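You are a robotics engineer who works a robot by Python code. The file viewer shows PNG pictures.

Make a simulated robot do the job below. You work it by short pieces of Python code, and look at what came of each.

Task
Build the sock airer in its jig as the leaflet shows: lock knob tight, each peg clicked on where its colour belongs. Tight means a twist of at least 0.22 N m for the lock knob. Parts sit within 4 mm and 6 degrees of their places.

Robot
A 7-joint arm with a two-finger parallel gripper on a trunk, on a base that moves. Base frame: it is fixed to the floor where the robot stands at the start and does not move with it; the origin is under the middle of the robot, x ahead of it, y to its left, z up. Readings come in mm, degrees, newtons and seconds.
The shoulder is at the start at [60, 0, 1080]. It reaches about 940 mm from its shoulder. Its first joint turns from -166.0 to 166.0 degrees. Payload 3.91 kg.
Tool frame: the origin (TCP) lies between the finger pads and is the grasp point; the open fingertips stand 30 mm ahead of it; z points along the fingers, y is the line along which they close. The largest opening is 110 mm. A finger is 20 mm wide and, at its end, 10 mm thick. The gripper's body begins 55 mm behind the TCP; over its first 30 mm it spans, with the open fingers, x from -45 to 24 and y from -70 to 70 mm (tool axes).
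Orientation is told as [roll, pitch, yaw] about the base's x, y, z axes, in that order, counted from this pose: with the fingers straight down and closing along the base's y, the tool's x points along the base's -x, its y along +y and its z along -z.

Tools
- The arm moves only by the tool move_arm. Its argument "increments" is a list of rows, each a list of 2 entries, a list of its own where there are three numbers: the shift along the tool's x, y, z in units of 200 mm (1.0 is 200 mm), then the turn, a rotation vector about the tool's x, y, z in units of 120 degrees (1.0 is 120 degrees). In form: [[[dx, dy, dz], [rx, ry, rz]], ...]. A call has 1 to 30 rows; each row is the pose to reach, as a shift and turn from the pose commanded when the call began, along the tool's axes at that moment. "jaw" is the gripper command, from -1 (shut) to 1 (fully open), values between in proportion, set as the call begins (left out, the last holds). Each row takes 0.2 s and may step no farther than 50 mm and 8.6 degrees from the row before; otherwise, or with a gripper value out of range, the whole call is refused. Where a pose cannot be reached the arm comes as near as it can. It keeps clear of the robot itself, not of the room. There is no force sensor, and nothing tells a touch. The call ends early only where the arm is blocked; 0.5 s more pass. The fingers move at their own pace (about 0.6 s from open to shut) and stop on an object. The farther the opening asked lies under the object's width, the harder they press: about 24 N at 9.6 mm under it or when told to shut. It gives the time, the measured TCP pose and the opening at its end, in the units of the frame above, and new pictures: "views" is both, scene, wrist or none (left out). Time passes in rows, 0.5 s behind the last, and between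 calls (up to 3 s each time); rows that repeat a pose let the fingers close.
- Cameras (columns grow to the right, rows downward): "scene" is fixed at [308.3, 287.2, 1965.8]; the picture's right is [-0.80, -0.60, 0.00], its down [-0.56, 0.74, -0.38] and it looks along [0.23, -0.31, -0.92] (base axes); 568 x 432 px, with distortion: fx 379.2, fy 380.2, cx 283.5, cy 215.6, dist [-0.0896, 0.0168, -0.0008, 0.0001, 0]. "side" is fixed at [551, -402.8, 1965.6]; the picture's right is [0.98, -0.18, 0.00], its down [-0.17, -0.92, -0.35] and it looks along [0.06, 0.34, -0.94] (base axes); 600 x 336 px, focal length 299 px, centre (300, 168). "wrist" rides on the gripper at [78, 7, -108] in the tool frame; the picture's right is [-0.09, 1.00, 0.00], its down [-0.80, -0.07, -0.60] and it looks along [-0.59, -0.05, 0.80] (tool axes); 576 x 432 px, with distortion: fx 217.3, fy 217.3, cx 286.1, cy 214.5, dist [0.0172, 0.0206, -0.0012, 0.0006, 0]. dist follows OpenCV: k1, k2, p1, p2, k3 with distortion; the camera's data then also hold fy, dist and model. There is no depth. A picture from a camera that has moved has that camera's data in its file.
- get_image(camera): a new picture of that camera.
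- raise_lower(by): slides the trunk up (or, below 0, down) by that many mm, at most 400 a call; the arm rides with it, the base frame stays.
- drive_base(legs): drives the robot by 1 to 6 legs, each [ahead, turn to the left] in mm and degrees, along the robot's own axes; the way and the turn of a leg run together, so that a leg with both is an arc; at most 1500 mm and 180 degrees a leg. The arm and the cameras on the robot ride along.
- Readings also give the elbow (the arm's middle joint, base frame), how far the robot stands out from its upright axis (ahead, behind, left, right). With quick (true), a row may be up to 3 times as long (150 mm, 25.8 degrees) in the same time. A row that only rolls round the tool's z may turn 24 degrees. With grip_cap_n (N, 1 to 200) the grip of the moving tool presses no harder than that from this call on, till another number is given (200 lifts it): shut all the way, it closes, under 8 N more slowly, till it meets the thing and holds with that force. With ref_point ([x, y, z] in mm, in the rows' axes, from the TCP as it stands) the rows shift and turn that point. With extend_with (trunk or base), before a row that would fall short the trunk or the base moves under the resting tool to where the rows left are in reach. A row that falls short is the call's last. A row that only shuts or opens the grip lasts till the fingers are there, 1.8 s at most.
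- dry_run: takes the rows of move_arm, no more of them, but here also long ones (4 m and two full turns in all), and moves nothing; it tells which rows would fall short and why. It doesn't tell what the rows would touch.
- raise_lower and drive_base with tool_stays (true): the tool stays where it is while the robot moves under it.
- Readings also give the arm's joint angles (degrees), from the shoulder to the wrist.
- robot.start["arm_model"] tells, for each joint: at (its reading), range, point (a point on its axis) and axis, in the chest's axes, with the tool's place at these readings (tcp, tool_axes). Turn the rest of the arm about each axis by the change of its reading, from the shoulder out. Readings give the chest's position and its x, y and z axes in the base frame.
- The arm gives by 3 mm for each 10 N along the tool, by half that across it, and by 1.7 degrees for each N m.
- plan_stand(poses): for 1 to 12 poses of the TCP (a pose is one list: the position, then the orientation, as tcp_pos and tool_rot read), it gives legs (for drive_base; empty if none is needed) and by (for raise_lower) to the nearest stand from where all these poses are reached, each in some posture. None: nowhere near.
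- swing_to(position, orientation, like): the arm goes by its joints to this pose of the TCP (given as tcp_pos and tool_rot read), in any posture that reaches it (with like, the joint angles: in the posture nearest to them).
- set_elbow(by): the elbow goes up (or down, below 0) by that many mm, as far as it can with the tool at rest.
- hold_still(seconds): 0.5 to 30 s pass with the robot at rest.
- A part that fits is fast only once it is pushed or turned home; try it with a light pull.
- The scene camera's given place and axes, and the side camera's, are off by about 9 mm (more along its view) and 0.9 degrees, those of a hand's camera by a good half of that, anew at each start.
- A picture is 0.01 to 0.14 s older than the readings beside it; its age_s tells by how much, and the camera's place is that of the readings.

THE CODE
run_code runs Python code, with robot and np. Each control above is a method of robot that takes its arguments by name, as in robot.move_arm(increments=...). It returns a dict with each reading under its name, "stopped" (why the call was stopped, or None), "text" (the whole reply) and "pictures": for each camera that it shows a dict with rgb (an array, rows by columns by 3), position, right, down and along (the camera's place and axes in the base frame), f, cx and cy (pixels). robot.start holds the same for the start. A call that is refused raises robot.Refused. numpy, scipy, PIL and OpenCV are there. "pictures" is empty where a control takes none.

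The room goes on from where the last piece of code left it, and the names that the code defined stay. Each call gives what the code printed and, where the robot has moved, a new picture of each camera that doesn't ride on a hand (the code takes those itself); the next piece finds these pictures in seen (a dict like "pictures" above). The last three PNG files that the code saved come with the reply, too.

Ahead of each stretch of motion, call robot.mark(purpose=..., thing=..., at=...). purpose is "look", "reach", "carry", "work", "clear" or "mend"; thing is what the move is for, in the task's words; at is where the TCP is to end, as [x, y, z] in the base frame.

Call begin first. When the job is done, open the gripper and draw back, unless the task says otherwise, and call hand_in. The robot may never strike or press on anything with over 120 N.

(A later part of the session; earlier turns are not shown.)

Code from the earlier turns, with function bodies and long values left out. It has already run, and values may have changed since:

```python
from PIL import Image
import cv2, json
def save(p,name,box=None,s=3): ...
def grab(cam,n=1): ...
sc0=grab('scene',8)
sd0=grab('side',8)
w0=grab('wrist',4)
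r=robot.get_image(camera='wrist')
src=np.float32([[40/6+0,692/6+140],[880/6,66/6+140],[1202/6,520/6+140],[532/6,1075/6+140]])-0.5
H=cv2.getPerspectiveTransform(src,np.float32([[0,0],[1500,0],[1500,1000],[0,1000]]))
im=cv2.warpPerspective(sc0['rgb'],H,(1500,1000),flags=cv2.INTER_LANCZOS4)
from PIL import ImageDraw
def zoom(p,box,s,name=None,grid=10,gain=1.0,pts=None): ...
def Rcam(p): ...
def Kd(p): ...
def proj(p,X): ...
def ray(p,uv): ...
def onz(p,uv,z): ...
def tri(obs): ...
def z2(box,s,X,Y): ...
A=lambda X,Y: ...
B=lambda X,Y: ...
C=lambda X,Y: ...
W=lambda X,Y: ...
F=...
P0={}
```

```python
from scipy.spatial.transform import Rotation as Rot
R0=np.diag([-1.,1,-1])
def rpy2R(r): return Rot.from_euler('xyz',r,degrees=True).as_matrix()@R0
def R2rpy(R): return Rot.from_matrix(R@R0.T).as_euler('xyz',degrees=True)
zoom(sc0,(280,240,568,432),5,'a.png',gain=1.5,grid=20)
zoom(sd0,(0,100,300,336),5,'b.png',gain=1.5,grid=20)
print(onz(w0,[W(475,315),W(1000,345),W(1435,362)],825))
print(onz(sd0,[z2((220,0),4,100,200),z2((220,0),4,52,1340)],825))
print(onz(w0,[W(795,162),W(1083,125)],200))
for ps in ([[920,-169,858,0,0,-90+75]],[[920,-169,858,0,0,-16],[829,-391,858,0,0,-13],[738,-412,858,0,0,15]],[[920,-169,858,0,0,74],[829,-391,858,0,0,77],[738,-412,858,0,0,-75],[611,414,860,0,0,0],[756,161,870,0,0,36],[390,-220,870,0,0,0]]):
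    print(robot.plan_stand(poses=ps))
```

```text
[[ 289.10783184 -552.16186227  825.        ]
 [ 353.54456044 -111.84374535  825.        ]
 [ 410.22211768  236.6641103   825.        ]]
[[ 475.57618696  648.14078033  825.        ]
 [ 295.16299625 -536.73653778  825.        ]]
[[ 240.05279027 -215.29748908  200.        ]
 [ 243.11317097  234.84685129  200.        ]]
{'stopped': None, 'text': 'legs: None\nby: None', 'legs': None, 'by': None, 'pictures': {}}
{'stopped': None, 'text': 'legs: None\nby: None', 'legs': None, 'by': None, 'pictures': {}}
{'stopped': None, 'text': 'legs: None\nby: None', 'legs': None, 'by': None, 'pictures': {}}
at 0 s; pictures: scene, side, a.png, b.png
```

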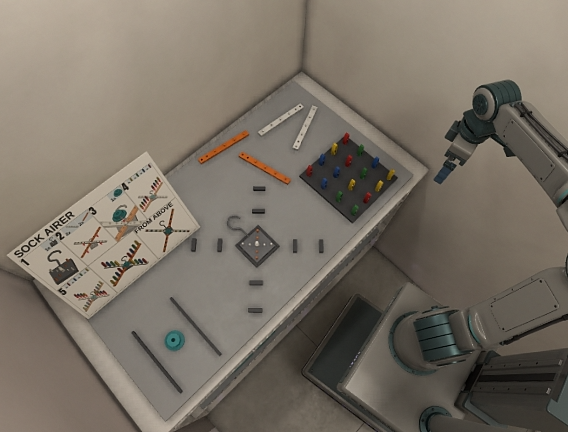

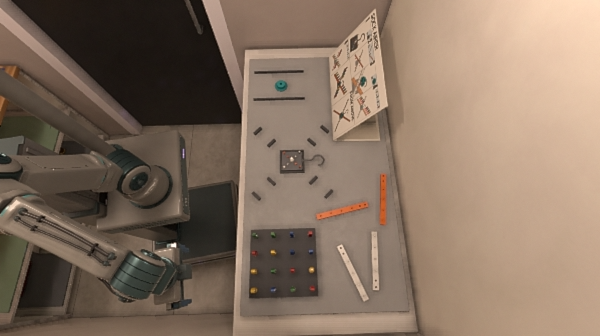

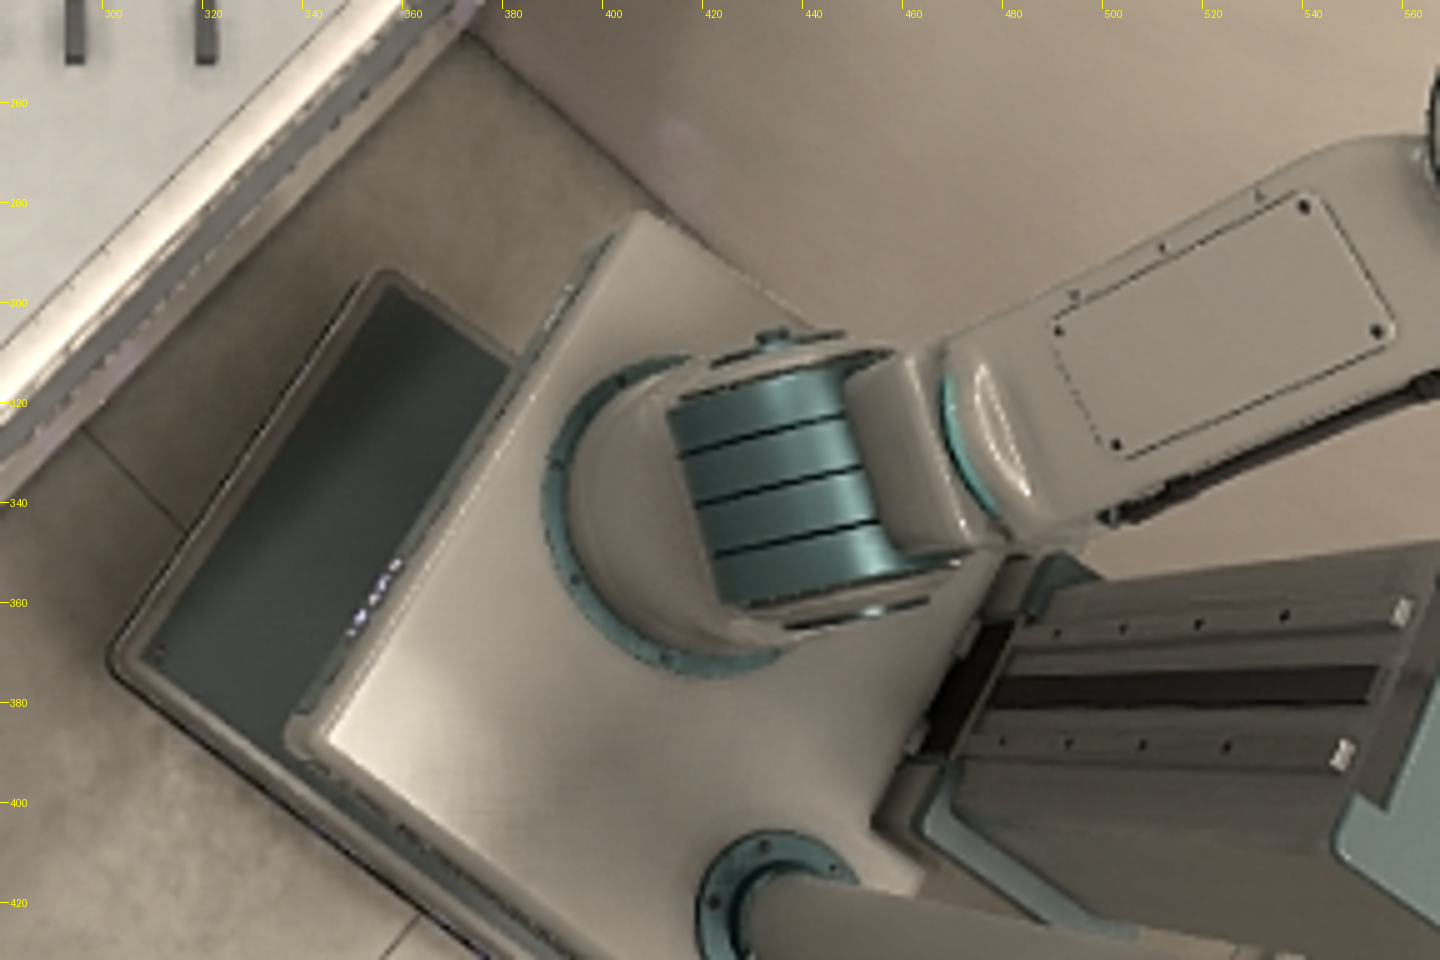

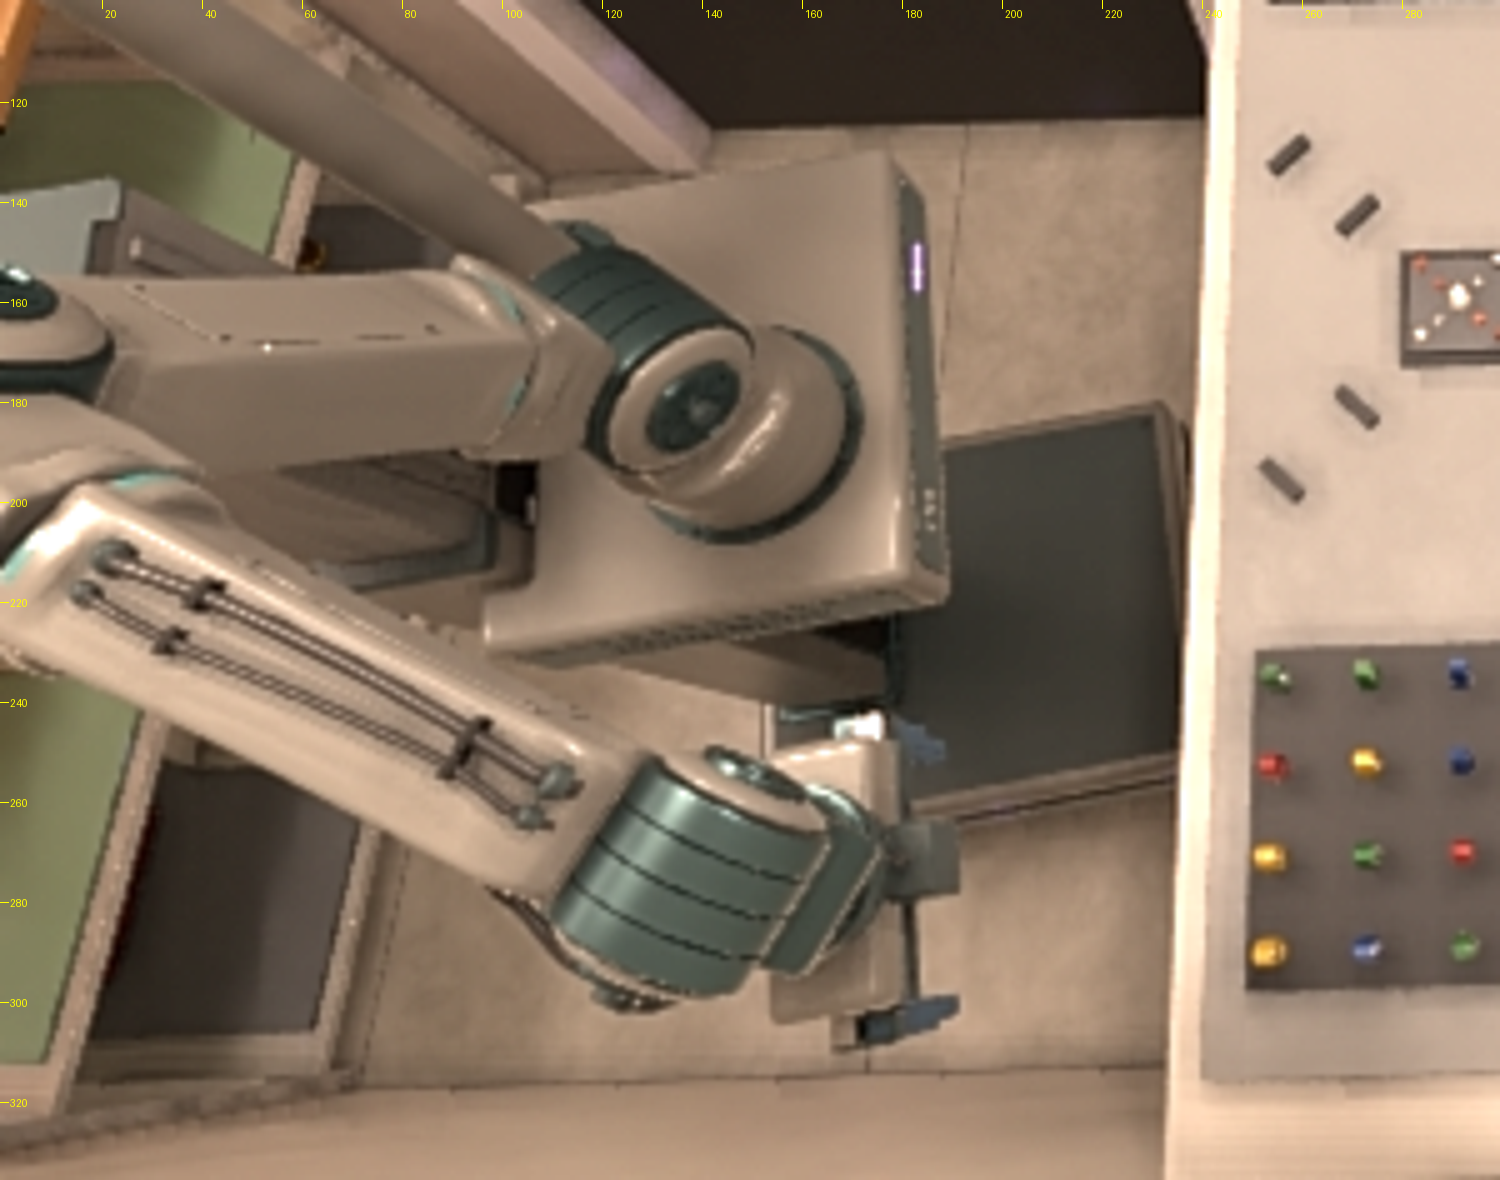

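```python
for x in (760,790,820,850,870,890,905):
    r=robot.plan_stand(poses=[[x,-169,858,0,0,74]]); print(x,r['legs'],r['by'])
for t in (5,10,15,20,30):
    R=Rot.from_rotvec(np.radians(t)*np.array([-0.278,-0.961,0])).as_matrix()@rpy2R([0,0,74])
    r=robot.plan_stand(poses=[[920,-169,858,*R2rpy(R)]]); print('tilt',t,R[:,2].round(2),r['legs'],r['by'])
for p in ([829,-391,858,0,0,77],[738,-412,858,0,0,-75],[755,-190,858,0,0,4]):
    r=robot.plan_stand(poses=[p]); print(p,r['legs'],r['by'])
a=lambda X,Y:z2((280,240),5,X,Y); b=lambda X,Y:z2((0,100),5,X,Y)
print('base FL',tri([(sc0,a(140,660)),(sd0,b(1152,416)),(w0,W(1080,108))]))
print('base FR',tri([(sc0,a(388,288)),(w0,W(808,148))]))
print('plat FL',tri([(sc0,a(325,742)),(sd0,b(885,152))]))
print('plat FR',tri([(sc0,a(640,212)),(sd0,b(905,572))]))
```

```text
760 [[75.0, 0.0]] 0.0
790 [[75.0, 0.0]] 0.0
820 [[0.0, -45.0], [106.1, 0.0], [0.0, 30.0]] 0.0
850 None None
870 None None
890 None None
905 None None
tilt 5 [ 0.08 -0.02 -1.  ] None None
tilt 10 [ 0.17 -0.05 -0.98] None None
tilt 15 [ 0.25 -0.07 -0.97] None None
tilt 20 [ 0.33 -0.1  -0.94] None None
tilt 30 [ 0.48 -0.14 -0.87] [[0.0, -45.0], [106.1, 0.0], [0.0, 30.0]] 0.0
[829, -391, 858, 0, 0, 77] [[0.0, -61.7], [1107.4, 0.0], [0.0, 61.7]] 0.0
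[738, -412, 858, 0, 0, -75] [[0.0, -45.0], [106.1, 0.0], [0.0, 30.0]] 0.0
[755, -190, 858, 0, 0, 4] [[0.0, -45.0], [106.1, 0.0], [0.0, 30.0]] 0.0
base FL (array([221.57837885, 227.75229077, 185.77501064]), [array([-0.2, -0.3]), array([-0.2, -0.4]), array([-0.7, -0.1])])
base FR (array([ 224.49244347, -187.39618911,  149.89450386]), [array([-0.2, -0.2]), array([ 0.1, -0.3])])
plat FL (array([160.48244858, 229.70431738, 899.16836874]), [array([-2.5, -0.9]), array([-1.7,  0.6])])
plat FR (array([ 166.71906048, -112.99971548,  901.28294401]), [array([-0.7, -0.1]), array([-0.5,  0.2])])
at 0 s; pictures: scene, side
```

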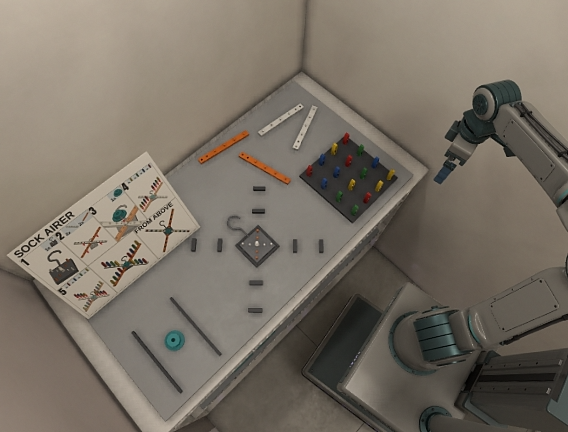

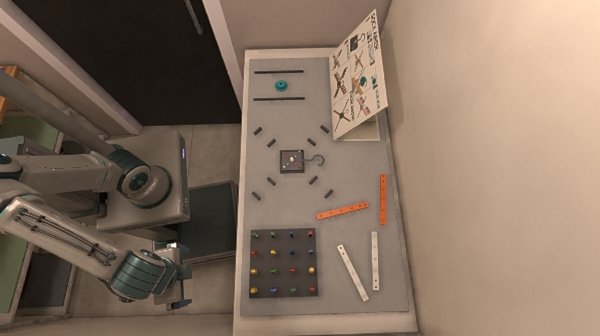

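```python
st=robot.start
Rt=rpy2R(st['tool_rot']); pt=np.array(st['tcp_pos'])
camp=Rt.T@(w0['position']-pt); camR=Rcam(w0)@Rt
print(camp,camR)
tc=dict(w0); tc.update(position=camp,right=camR[0],down=camR[1],along=camR[2])
pts=[[x,y,z] for x in (-10,10) for y in (-65,-55,55,65) for z in (30,0)]
uv=proj(tc,pts)
for p_,q in zip(pts,uv): print(p_,q.round(1))
zoom(w0,(110,160,240,290),9,'a.png',gain=2,pts=uv)
zoom(w0,(350,150,480,280),9,'b.png',gain=2,pts=uv)
zoom(w0,(240,150,360,260),10,'c.png',gain=1.6)
```

```text
[  78.41068669    7.9        -108.53701771] [[-8.87073497e-02  9.96057460e-01 -7.36089934e-04]
 [-8.01331811e-01 -7.18042727e-02 -5.93895172e-01]
 [-5.91606571e-01 -5.20930144e-02  8.04542095e-01]]
[-10, -65, 30] [201.8 206.4]
[-10, -65, 0] [187.5 232.1]
[-10, -55, 30] [214.5 205.5]
[-10, -55, 0] [202.4 231.1]
[-10, 55, 30] [360.  194.5]
[-10, 55, 0] [373.1 219.2]
[-10, 65, 30] [373.8 193.4]
[-10, 65, 0] [389.5 218.1]
[10, -65, 30] [192.7 183.3]
[10, -65, 0] [175.5 207.1]
[10, -55, 30] [206.5 182.2]
[10, -55, 0] [191.9 205.9]
[10, 55, 30] [363.3 169.4]
[10, 55, 0] [378.3 191.8]
[10, 65, 30] [378.3 168.1]
[10, 65, 0] [396.3 190.3]
at 0 s; pictures: a.png, b.png, c.png
```

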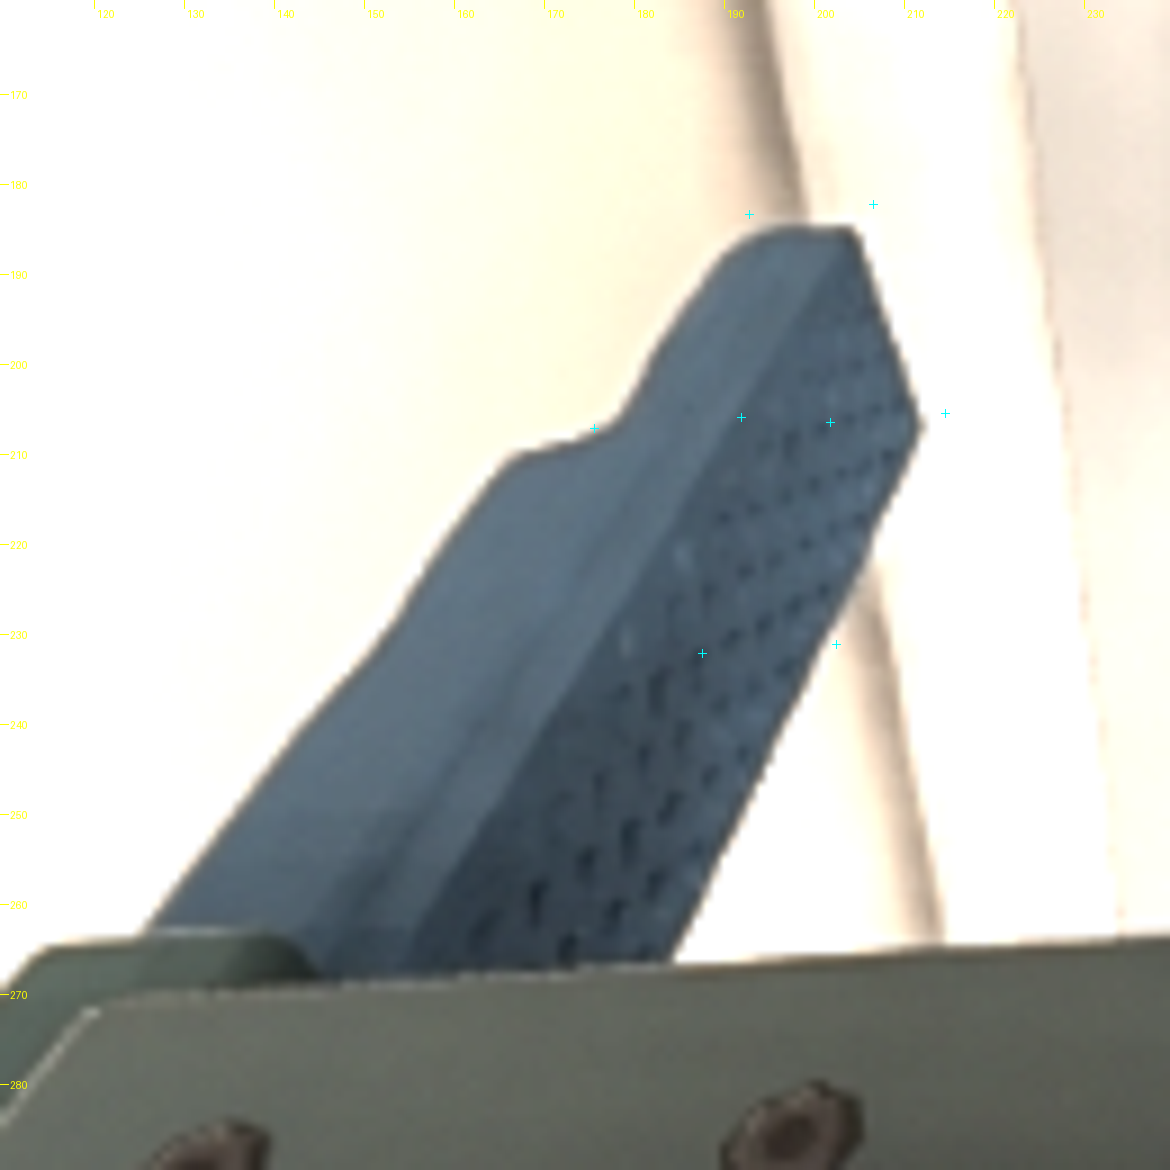

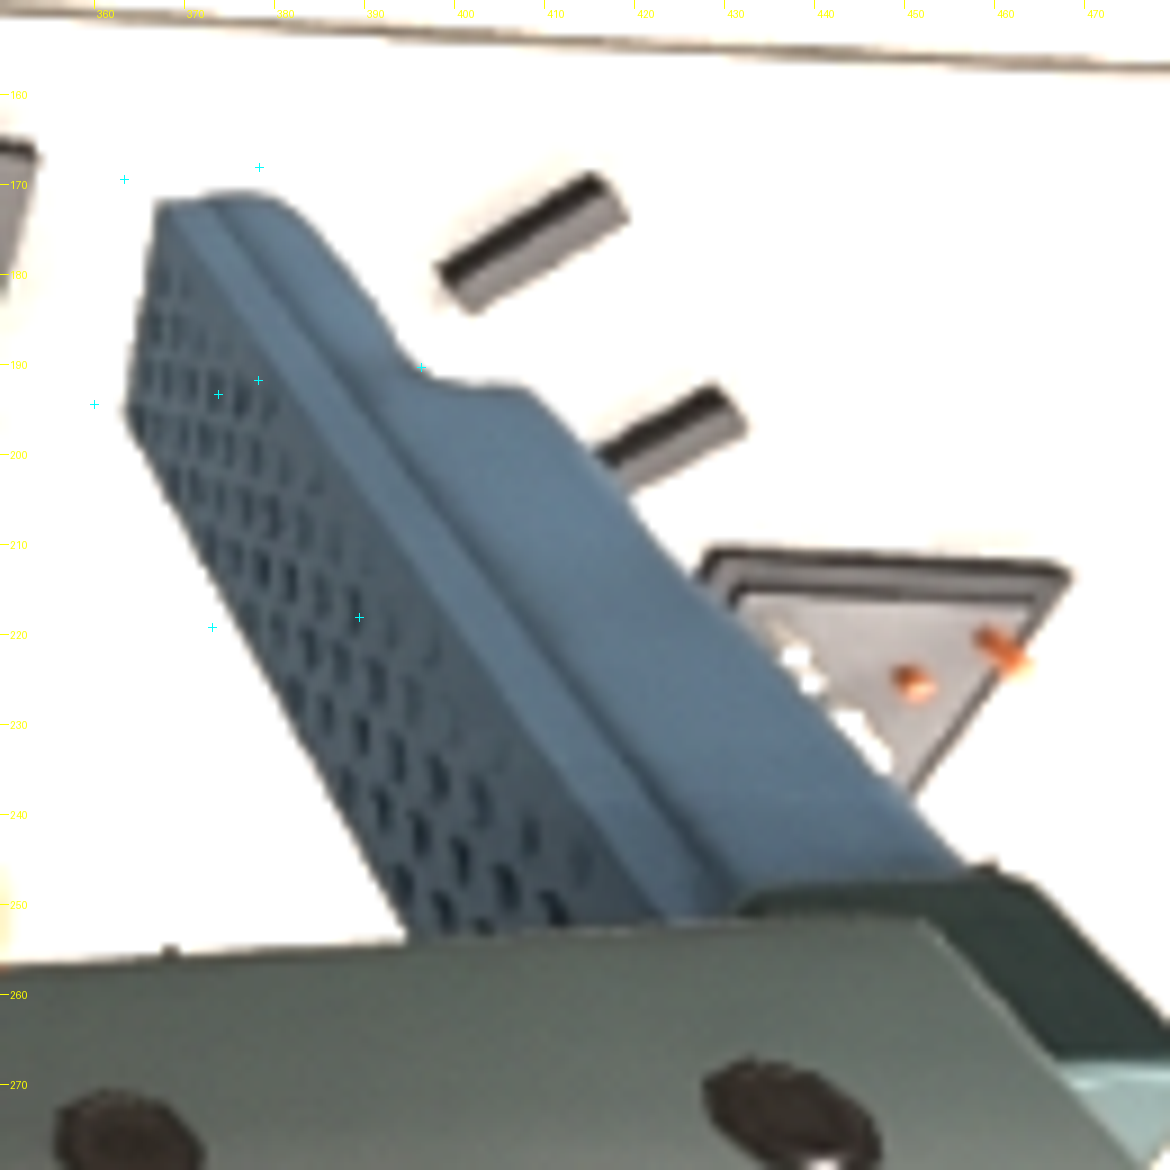

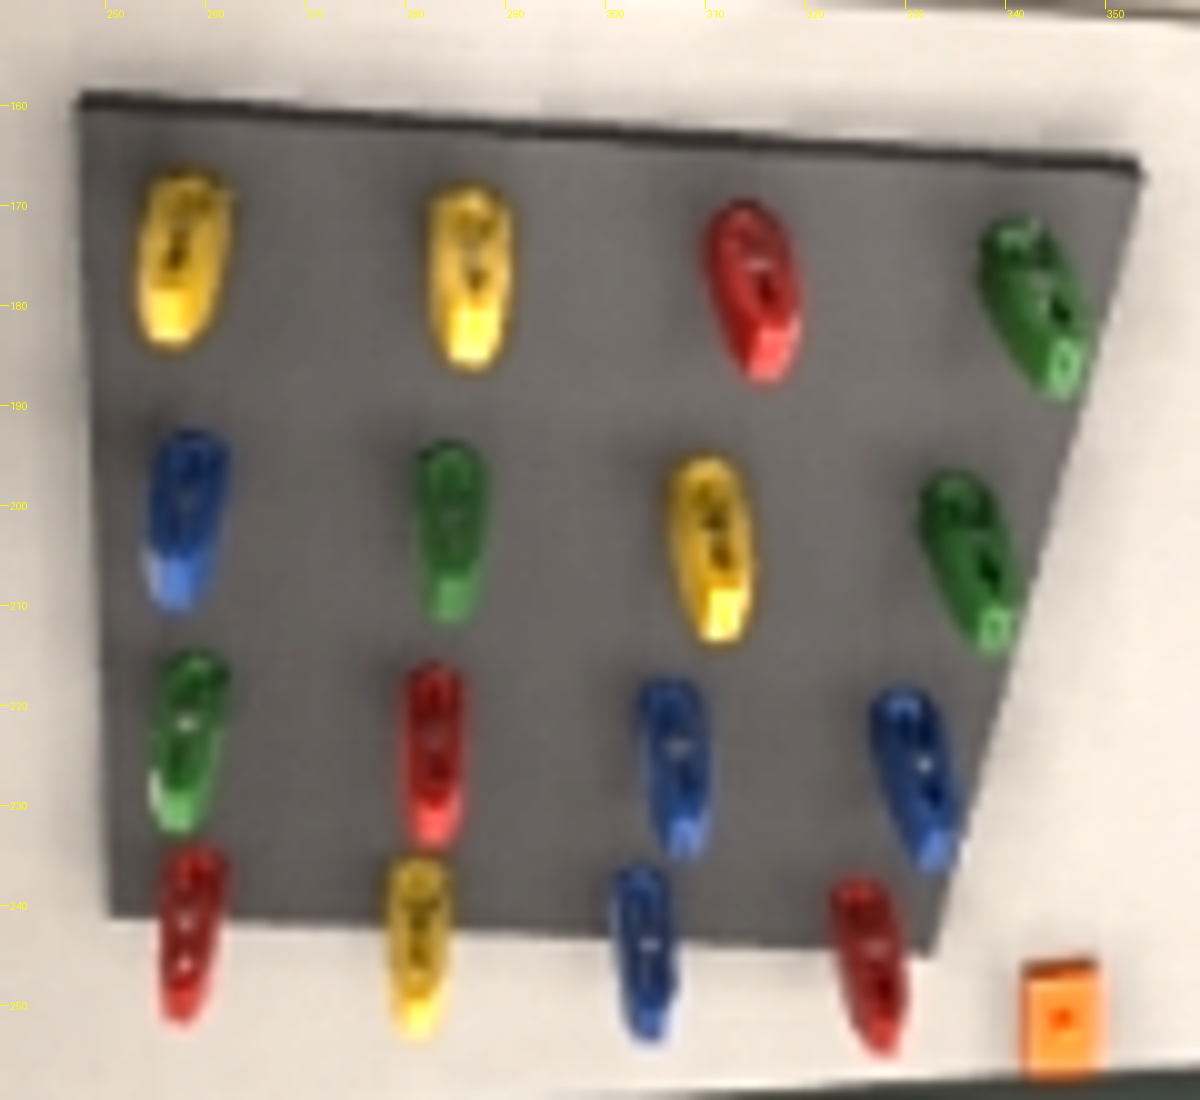

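```python
import pickle
def Ryt(yaw,tilt=(0,0)):
    return Rot.from_rotvec(np.radians([tilt[0],tilt[1],0])).as_matrix()@Rot.from_euler('z',yaw,degrees=True).as_matrix()@R0
def decomp(R,near=0):
    z=R[:,2]; ax=np.cross([0,0,-1.],z); s=np.linalg.norm(ax)
    rv=ax/s*np.arctan2(s,-z[2]) if s>1e-9 else np.zeros(3)
    M=Rot.from_rotvec(-rv).as_matrix()@R@R0.T
    yaw=np.degrees(np.arctan2(M[1,0],M[0,0])); yaw+=360*np.round((near-yaw)/360)
    return yaw,np.degrees(rv[:2])
class G: pass
G.last=robot.start; G.log=[]
def sync(r=None,near=None):
    r=r or G.last; G.last=r
    y,t=decomp(rpy2R(r['tool_rot']),near if near is not None else getattr(G,'cmd',np.zeros(6))[3])
    G.cmd=np.r_[r['tcp_pos'],y,t]
def meas(r=None):
    r=r or G.last
    y,t=decomp(rpy2R(r['tool_rot']),G.cmd[3]); return np.r_[r['tcp_pos'],y,t]
def wp(p,yaw=None,tilt=(0,0),v=46,r=0,w=8.2):
    return dict(p=np.array(p,float),yaw=yaw,tilt=np.array(tilt,float),v=v,r=r,w=w)
def plan(wps,start=None,ease=True):
    s=G.cmd.copy() if start is None else np.array(start,float)
    Q=[s];V=[];Rr=[0];Wm=[]
    for w in wps:
        Q.append(np.r_[w['p'],Q[-1][3] if w['yaw'] is None else w['yaw'],w['tilt']]);V.append(w['v']);Rr.append(w['r']);Wm.append(w['w'])
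    Rr[-1]=0
    D=[];DV=[];DW=[]
    n=len(Q); L=[max(np.linalg.norm(Q[i+1][:3]-Q[i][:3]),1e-6) for i in range(n-1)]
    for i in range(n-1):
        a=min(Rr[i]/L[i],0.5 if Rr[i+1]>0 else 0.95); b=min(Rr[i+1]/L[i],0.5 if Rr[i]>0 else 0.95)
        for t in np.linspace(a,1-b,60): D.append(Q[i]+t*(Q[i+1]-Q[i]));DV.append(V[i]);DW.append(Wm[i])
        if i<n-2 and Rr[i+1]>0:
            a2=min(Rr[i+1]/L[i+1],0.5 if Rr[i+2]>0 else 0.95)
            p0=Q[i]+(1-b)*(Q[i+1]-Q[i]);p2=Q[i+1]+a2*(Q[i+2]-Q[i+1])
            for t in np.linspace(0,1,40): D.append((1-t)**2*p0+2*t*(1-t)*Q[i+1]+t*t*p2);DV.append(V[i]*(1-t)+V[i+1]*t);DW.append(Wm[i])
    D=np.array(D);DV=np.array(DV);DW=np.array(DW)
    dd=np.diff(D,axis=0)
    c=np.maximum(np.linalg.norm(dd[:,:3],axis=1)/DV[1:],np.linalg.norm(dd[:,3:],axis=1)/DW[1:])+1e-9
    c=np.r_[0,np.cumsum(c)]; T=c[-1]
    if ease and T>2:
        N=int(np.ceil(T+1)); wts=np.ones(N); wts[0]=wts[-1]=0.5
    else:
        N=max(1,int(np.ceil(T-1e-6))); wts=np.ones(N)
    ts=np.cumsum(wts)/wts.sum()*T
    return np.array([[np.interp(t,c,D[:,k]) for k in range(6)] for t in ts])
def rows(Qs,start=None):
    s=G.cmd if start is None else start
    Rs=Ryt(s[3],s[4:]); out=[]; prev=np.zeros(3)
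    for q in Qs:
        rv=Rot.from_matrix(Rs.T@Ryt(q[3],q[4:])).as_rotvec(); a=np.linalg.norm(rv)
        if a>1e-6:
            alt=rv/a*(a-2*np.pi)
            if np.linalg.norm(alt-prev)<np.linalg.norm(rv-prev): rv=alt
        prev=rv
        out.append([list(map(float,Rs.T@(q[:3]-s[:3])/200)),list(map(float,np.degrees(rv)/120))])
    return out
def jawv(mm): return float(np.clip(mm/55-1,-1,1))
def show(r):
    print('t',r.get('time_s'),'meas',meas(r).round(2),'cmd',G.cmd.round(2),'gap',r['finger_gap'],'q',r['joint angles'],'stopped',r['stopped'])
def run(Qs,gap=None,**kw):
    Qs=np.atleast_2d(Qs)
    for i in range(0,len(Qs),30):
        a=dict(increments=rows(Qs[i:i+30]),**kw)
        if gap is not None: a['jaw']=jawv(gap)
        r=robot.move_arm(**a); G.last=r; G.cmd=Qs[i:i+30][-1].copy(); G.log.append((G.cmd.copy(),meas(r),r['finger_gap'],r['joint angles']))
        if r['stopped']:
            print('STOPPED',r['text']); show(r); raise RuntimeError('stopped')
    show(r); return r
def go(wps,gap=None,ease=True,**kw): return run(plan(wps,ease=ease),gap,**kw)
def dry(wps):
    Qs=plan(wps); print(len(Qs),'rows')
    if len(Qs)>30: Qs=Qs[np.linspace(0,len(Qs)-1,30).round().astype(int)]
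    print(robot.dry_run(increments=rows(Qs))['text'])
WI={}
def shot(name,n=4):
    p=grab('wrist',n); p['tcp']=np.array(G.last['tcp_pos']); p['Rt']=rpy2R(G.last['tool_rot']); p['gap']=G.last['finger_gap']; p['cmd']=G.cmd.copy(); WI[name]=p; return p
sync(robot.start,0)
w0.update(tcp=np.array(st['tcp_pos']),Rt=rpy2R(st['tool_rot']),gap=109.9,cmd=G.cmd.copy()); WI['w0']=w0
robot.mark(purpose='reach',thing='first orange arm',at=[776,-189,858])
r=robot.drive_base(legs=[[100,-8.5]]); print(r['text']); sync(r)
p=shot('w1'); save(p,'a.png',None,2.5)
print(p['Rt'].T@(p['position']-p['tcp']))
```

```text
time_s: 1.6
tcp_pos: [305.3, -391.2, 1193.9]
tool_rot: [0.0, 0.1, -8.6]
finger_gap: 109.9
joint angles: [-46.4, -22.2, -87.6, 103.0, -22.6, 78.8, -36.5]
elbow: [71.8, -132.0, 1431.5]
trunk travel left (down, up): [-525.0, 85.0]
robot x, y, heading: [99.2, -7.2, -8.6]
stands out: [316.0, 256.0, 258.0, 419.0]
chest position: [100.2, -7.8, 1078.7]
chest axes: [[0.9888, -0.1495, 0.0002], [0.1495, 0.9888, 0.0], [-0.0002, 0.0, 1.0]]
[  76.29059981    6.99871929 -107.86701214]
at 2 s; pictures: scene, side, a.png
```

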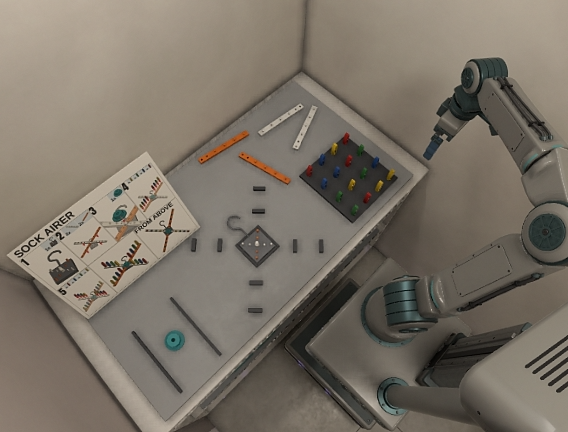

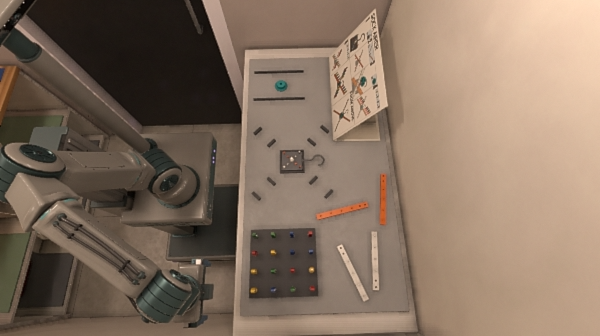

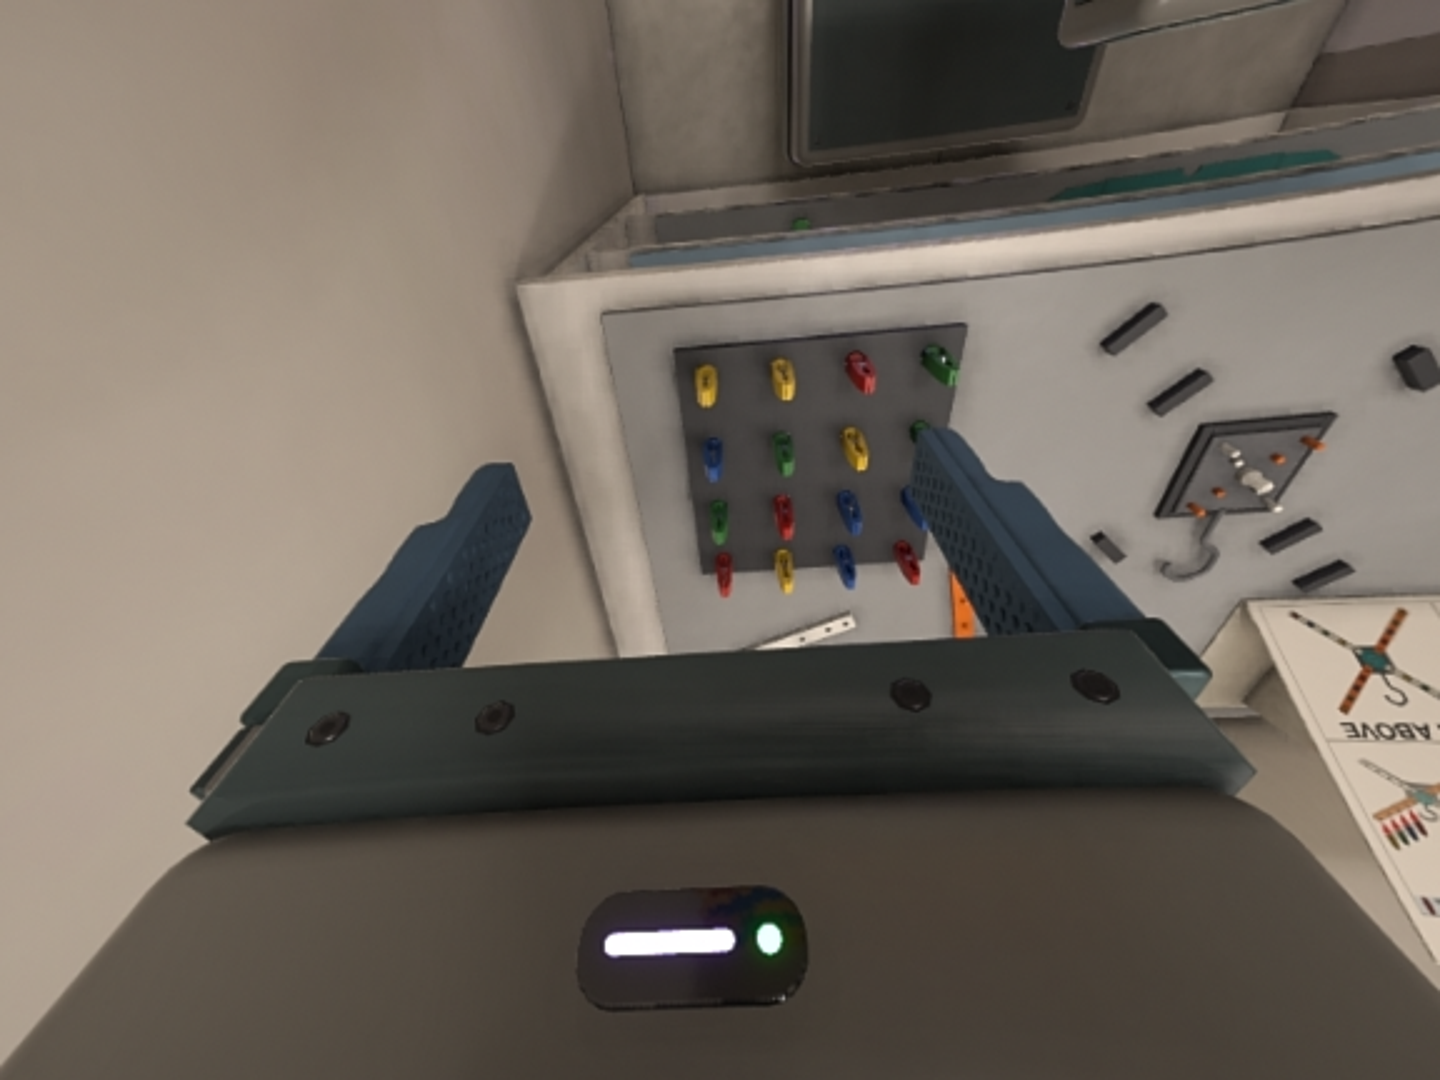

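```python
print(p['position'],Rcam(p)@p['Rt'])
dry([wp([560,-280,1050],-2,r=50),wp([776,-189,900],4,r=20),wp([776,-189,858],4)])
r=go([wp([560,-280,1040],-2)],gap=46)
p=shot('w2'); save(p,'a.png',None,2.5)
print(p['position'],p['Rt'].T@(p['position']-p['tcp']),Ryt(G.cmd[3]).T@(p['position']-G.cmd[:3]))
```

```text
[ 231.1 -372.9 1301.9] [[-0.08793643  0.99612489  0.00154862]
 [-0.79963848 -0.06966367 -0.59642709]
 [-0.59400798 -0.053686    0.80266577]]
15 rows
every row is in reach
t 3.6 meas [ 5.6110e+02 -2.8080e+02  1.0385e+03 -1.9000e+00  1.0000e-01 -1.0000e-01] cmd [ 560. -280. 1040.   -2.    0.    0.] gap 46.0 q [-108.6, -37.0, -115.3, 104.5, -37.5, 63.2, 0.3] stopped None
[ 481.9 -270.7 1147.2] [  79.30148614    7.65850473 -108.82537205] [  78.37698891    6.568684   -107.2       ]
at 4 s; pictures: scene, side, a.png
```

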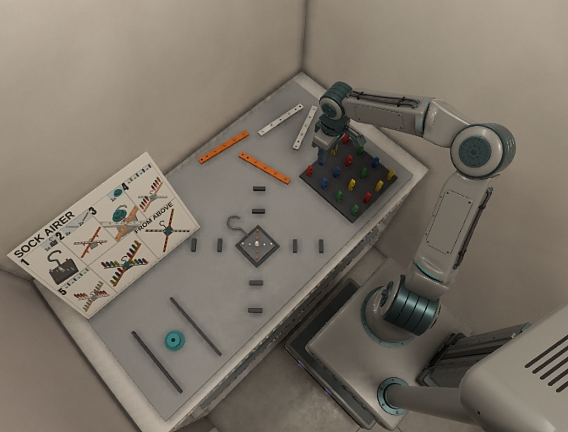

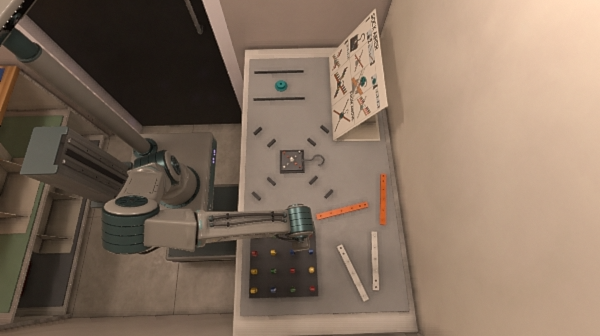

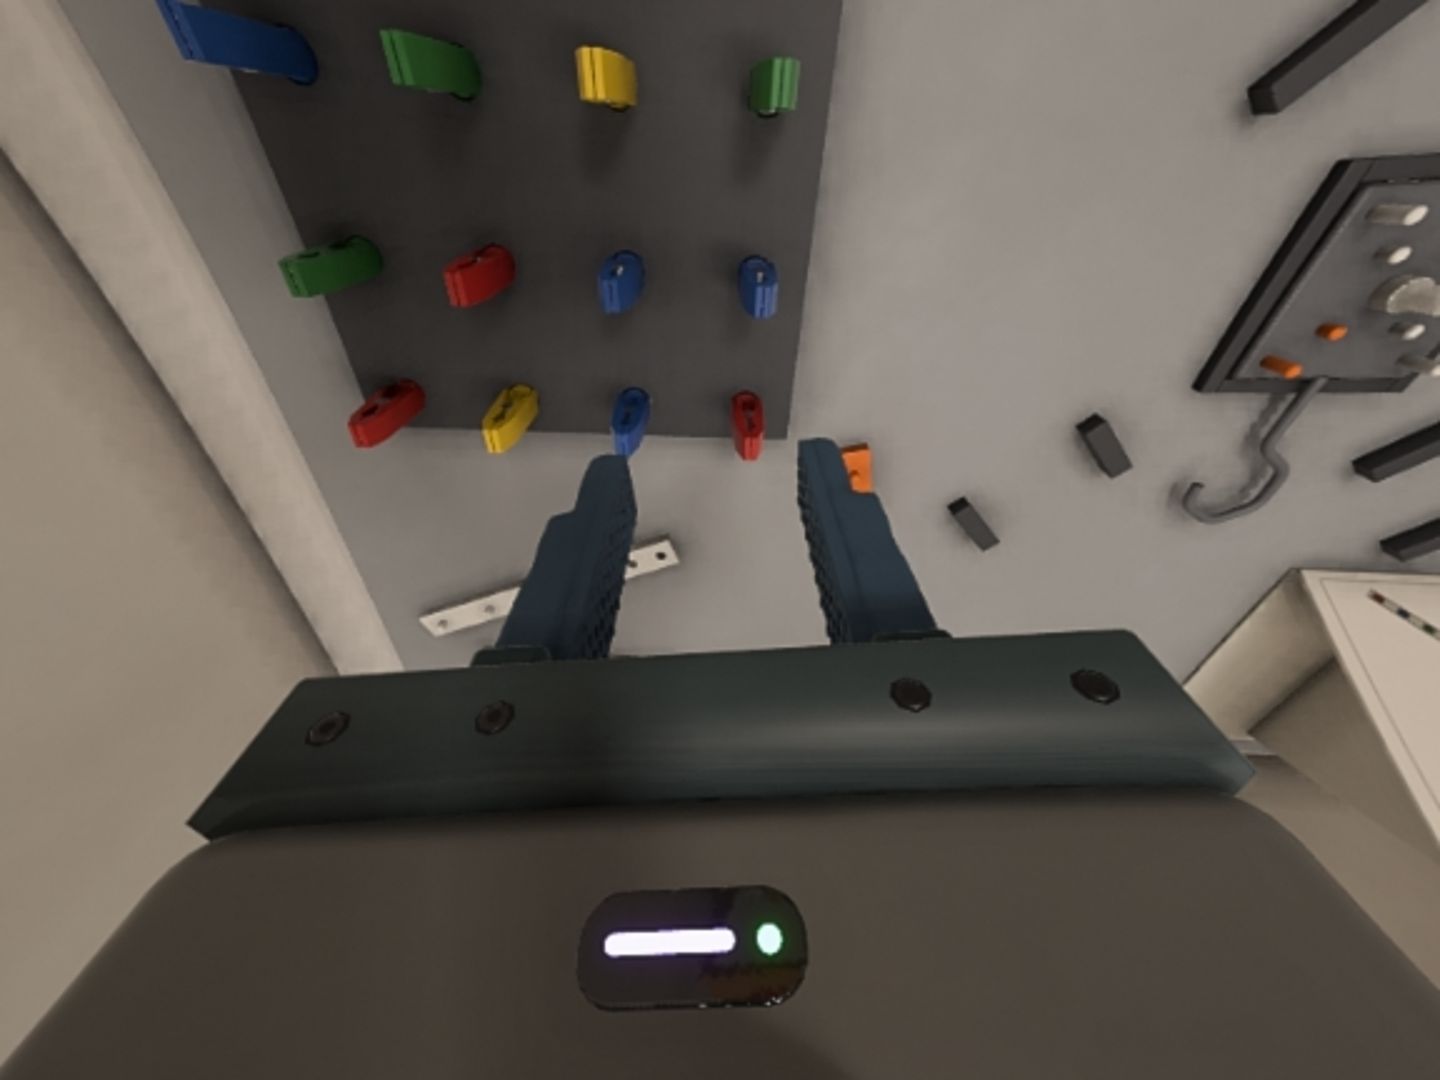

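```python
p=WI['w2']=shot('w2',10)
zoom(p,(50,0,340,195),5,'a.png',gain=1.7,grid=20)
zoom(p,(430,40,576,230),7,'b.png',gain=1.5)
zoom(p,(160,160,420,270),6,'c.png',gain=1.6)
print(G.last['elbow'])
```

```text
[233.8, -249.3, 1376.2]
at 4 s; pictures: a.png, b.png, c.png
```

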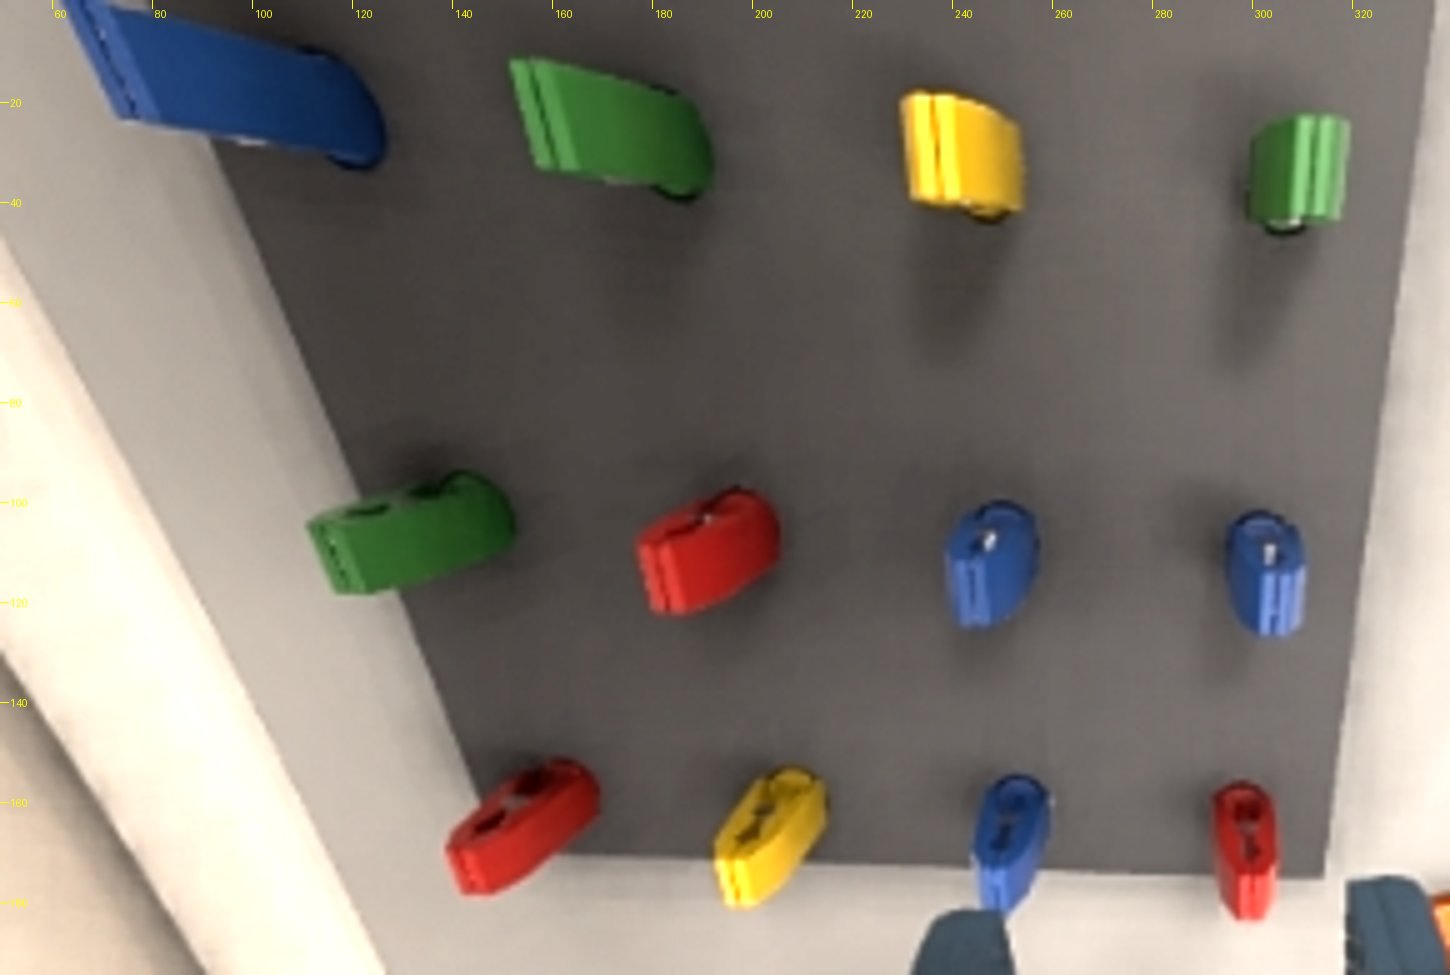

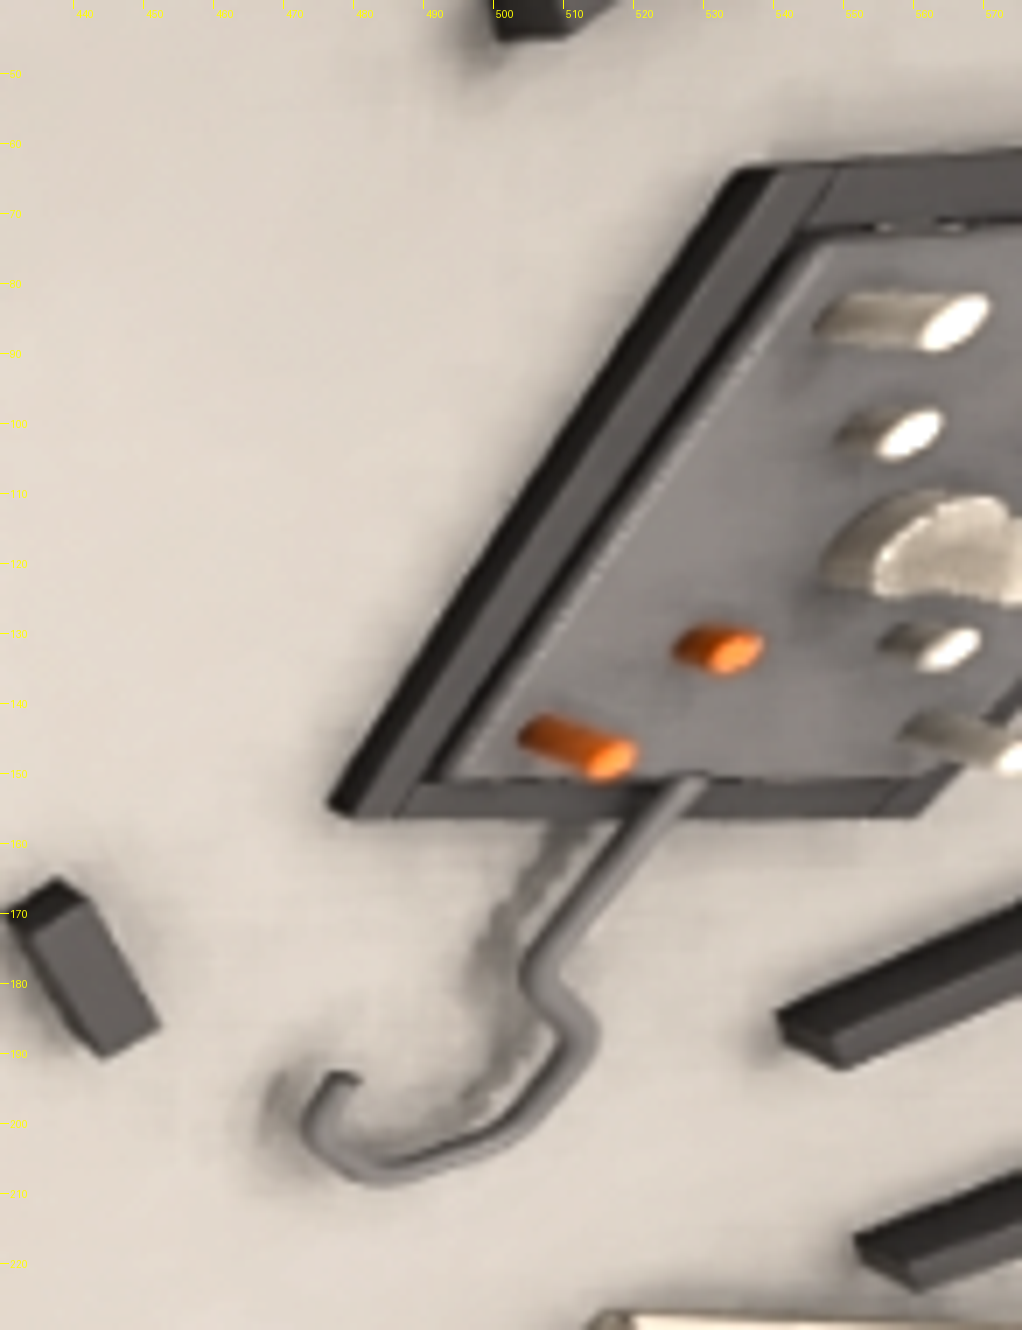

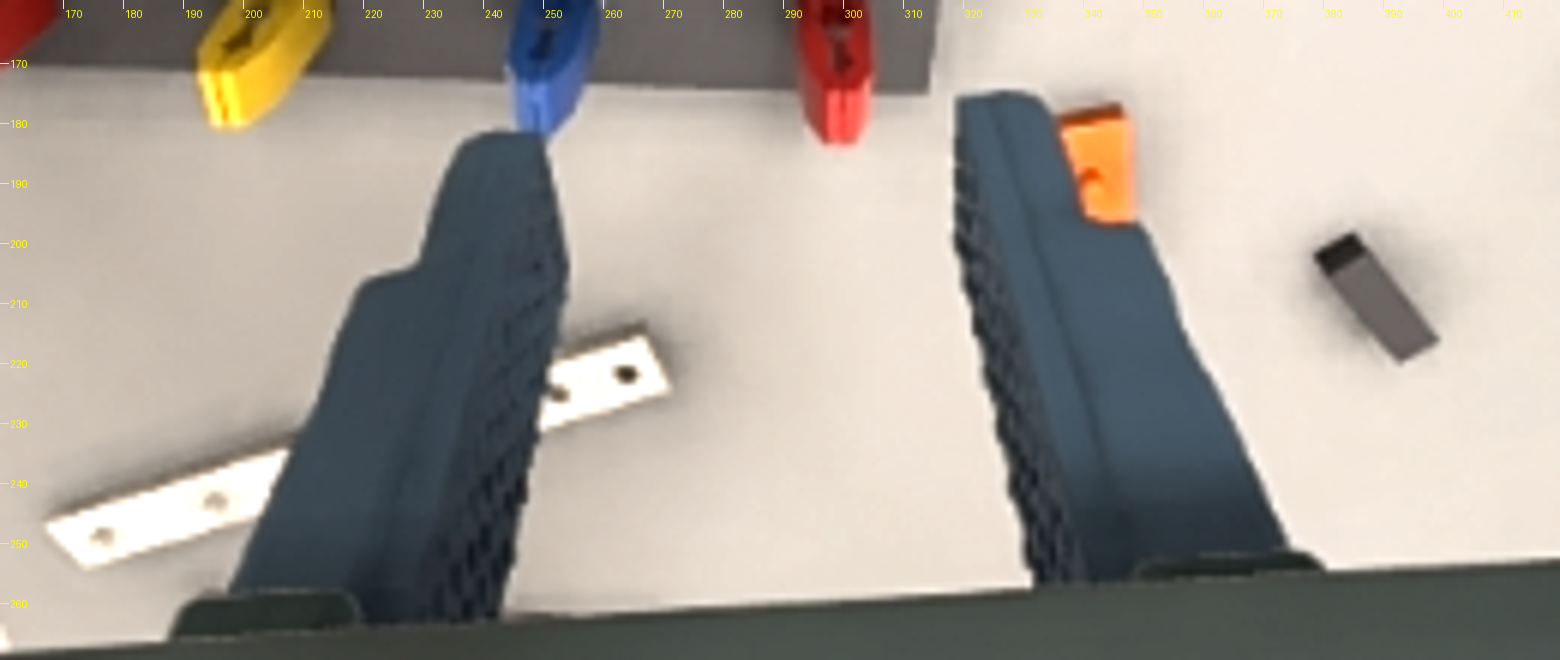

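```python
p=WI['w1']
zoom(p,(420,110,576,250),9,'a.png',gain=1.4)
zoom(p,(230,110,400,270),8,'b.png',gain=1.4)
zoom(WI['w0'],(470,160,576,330),7,'c.png',gain=1.4)
```

```text
at 4 s; pictures: a.png, b.png, c.png
```

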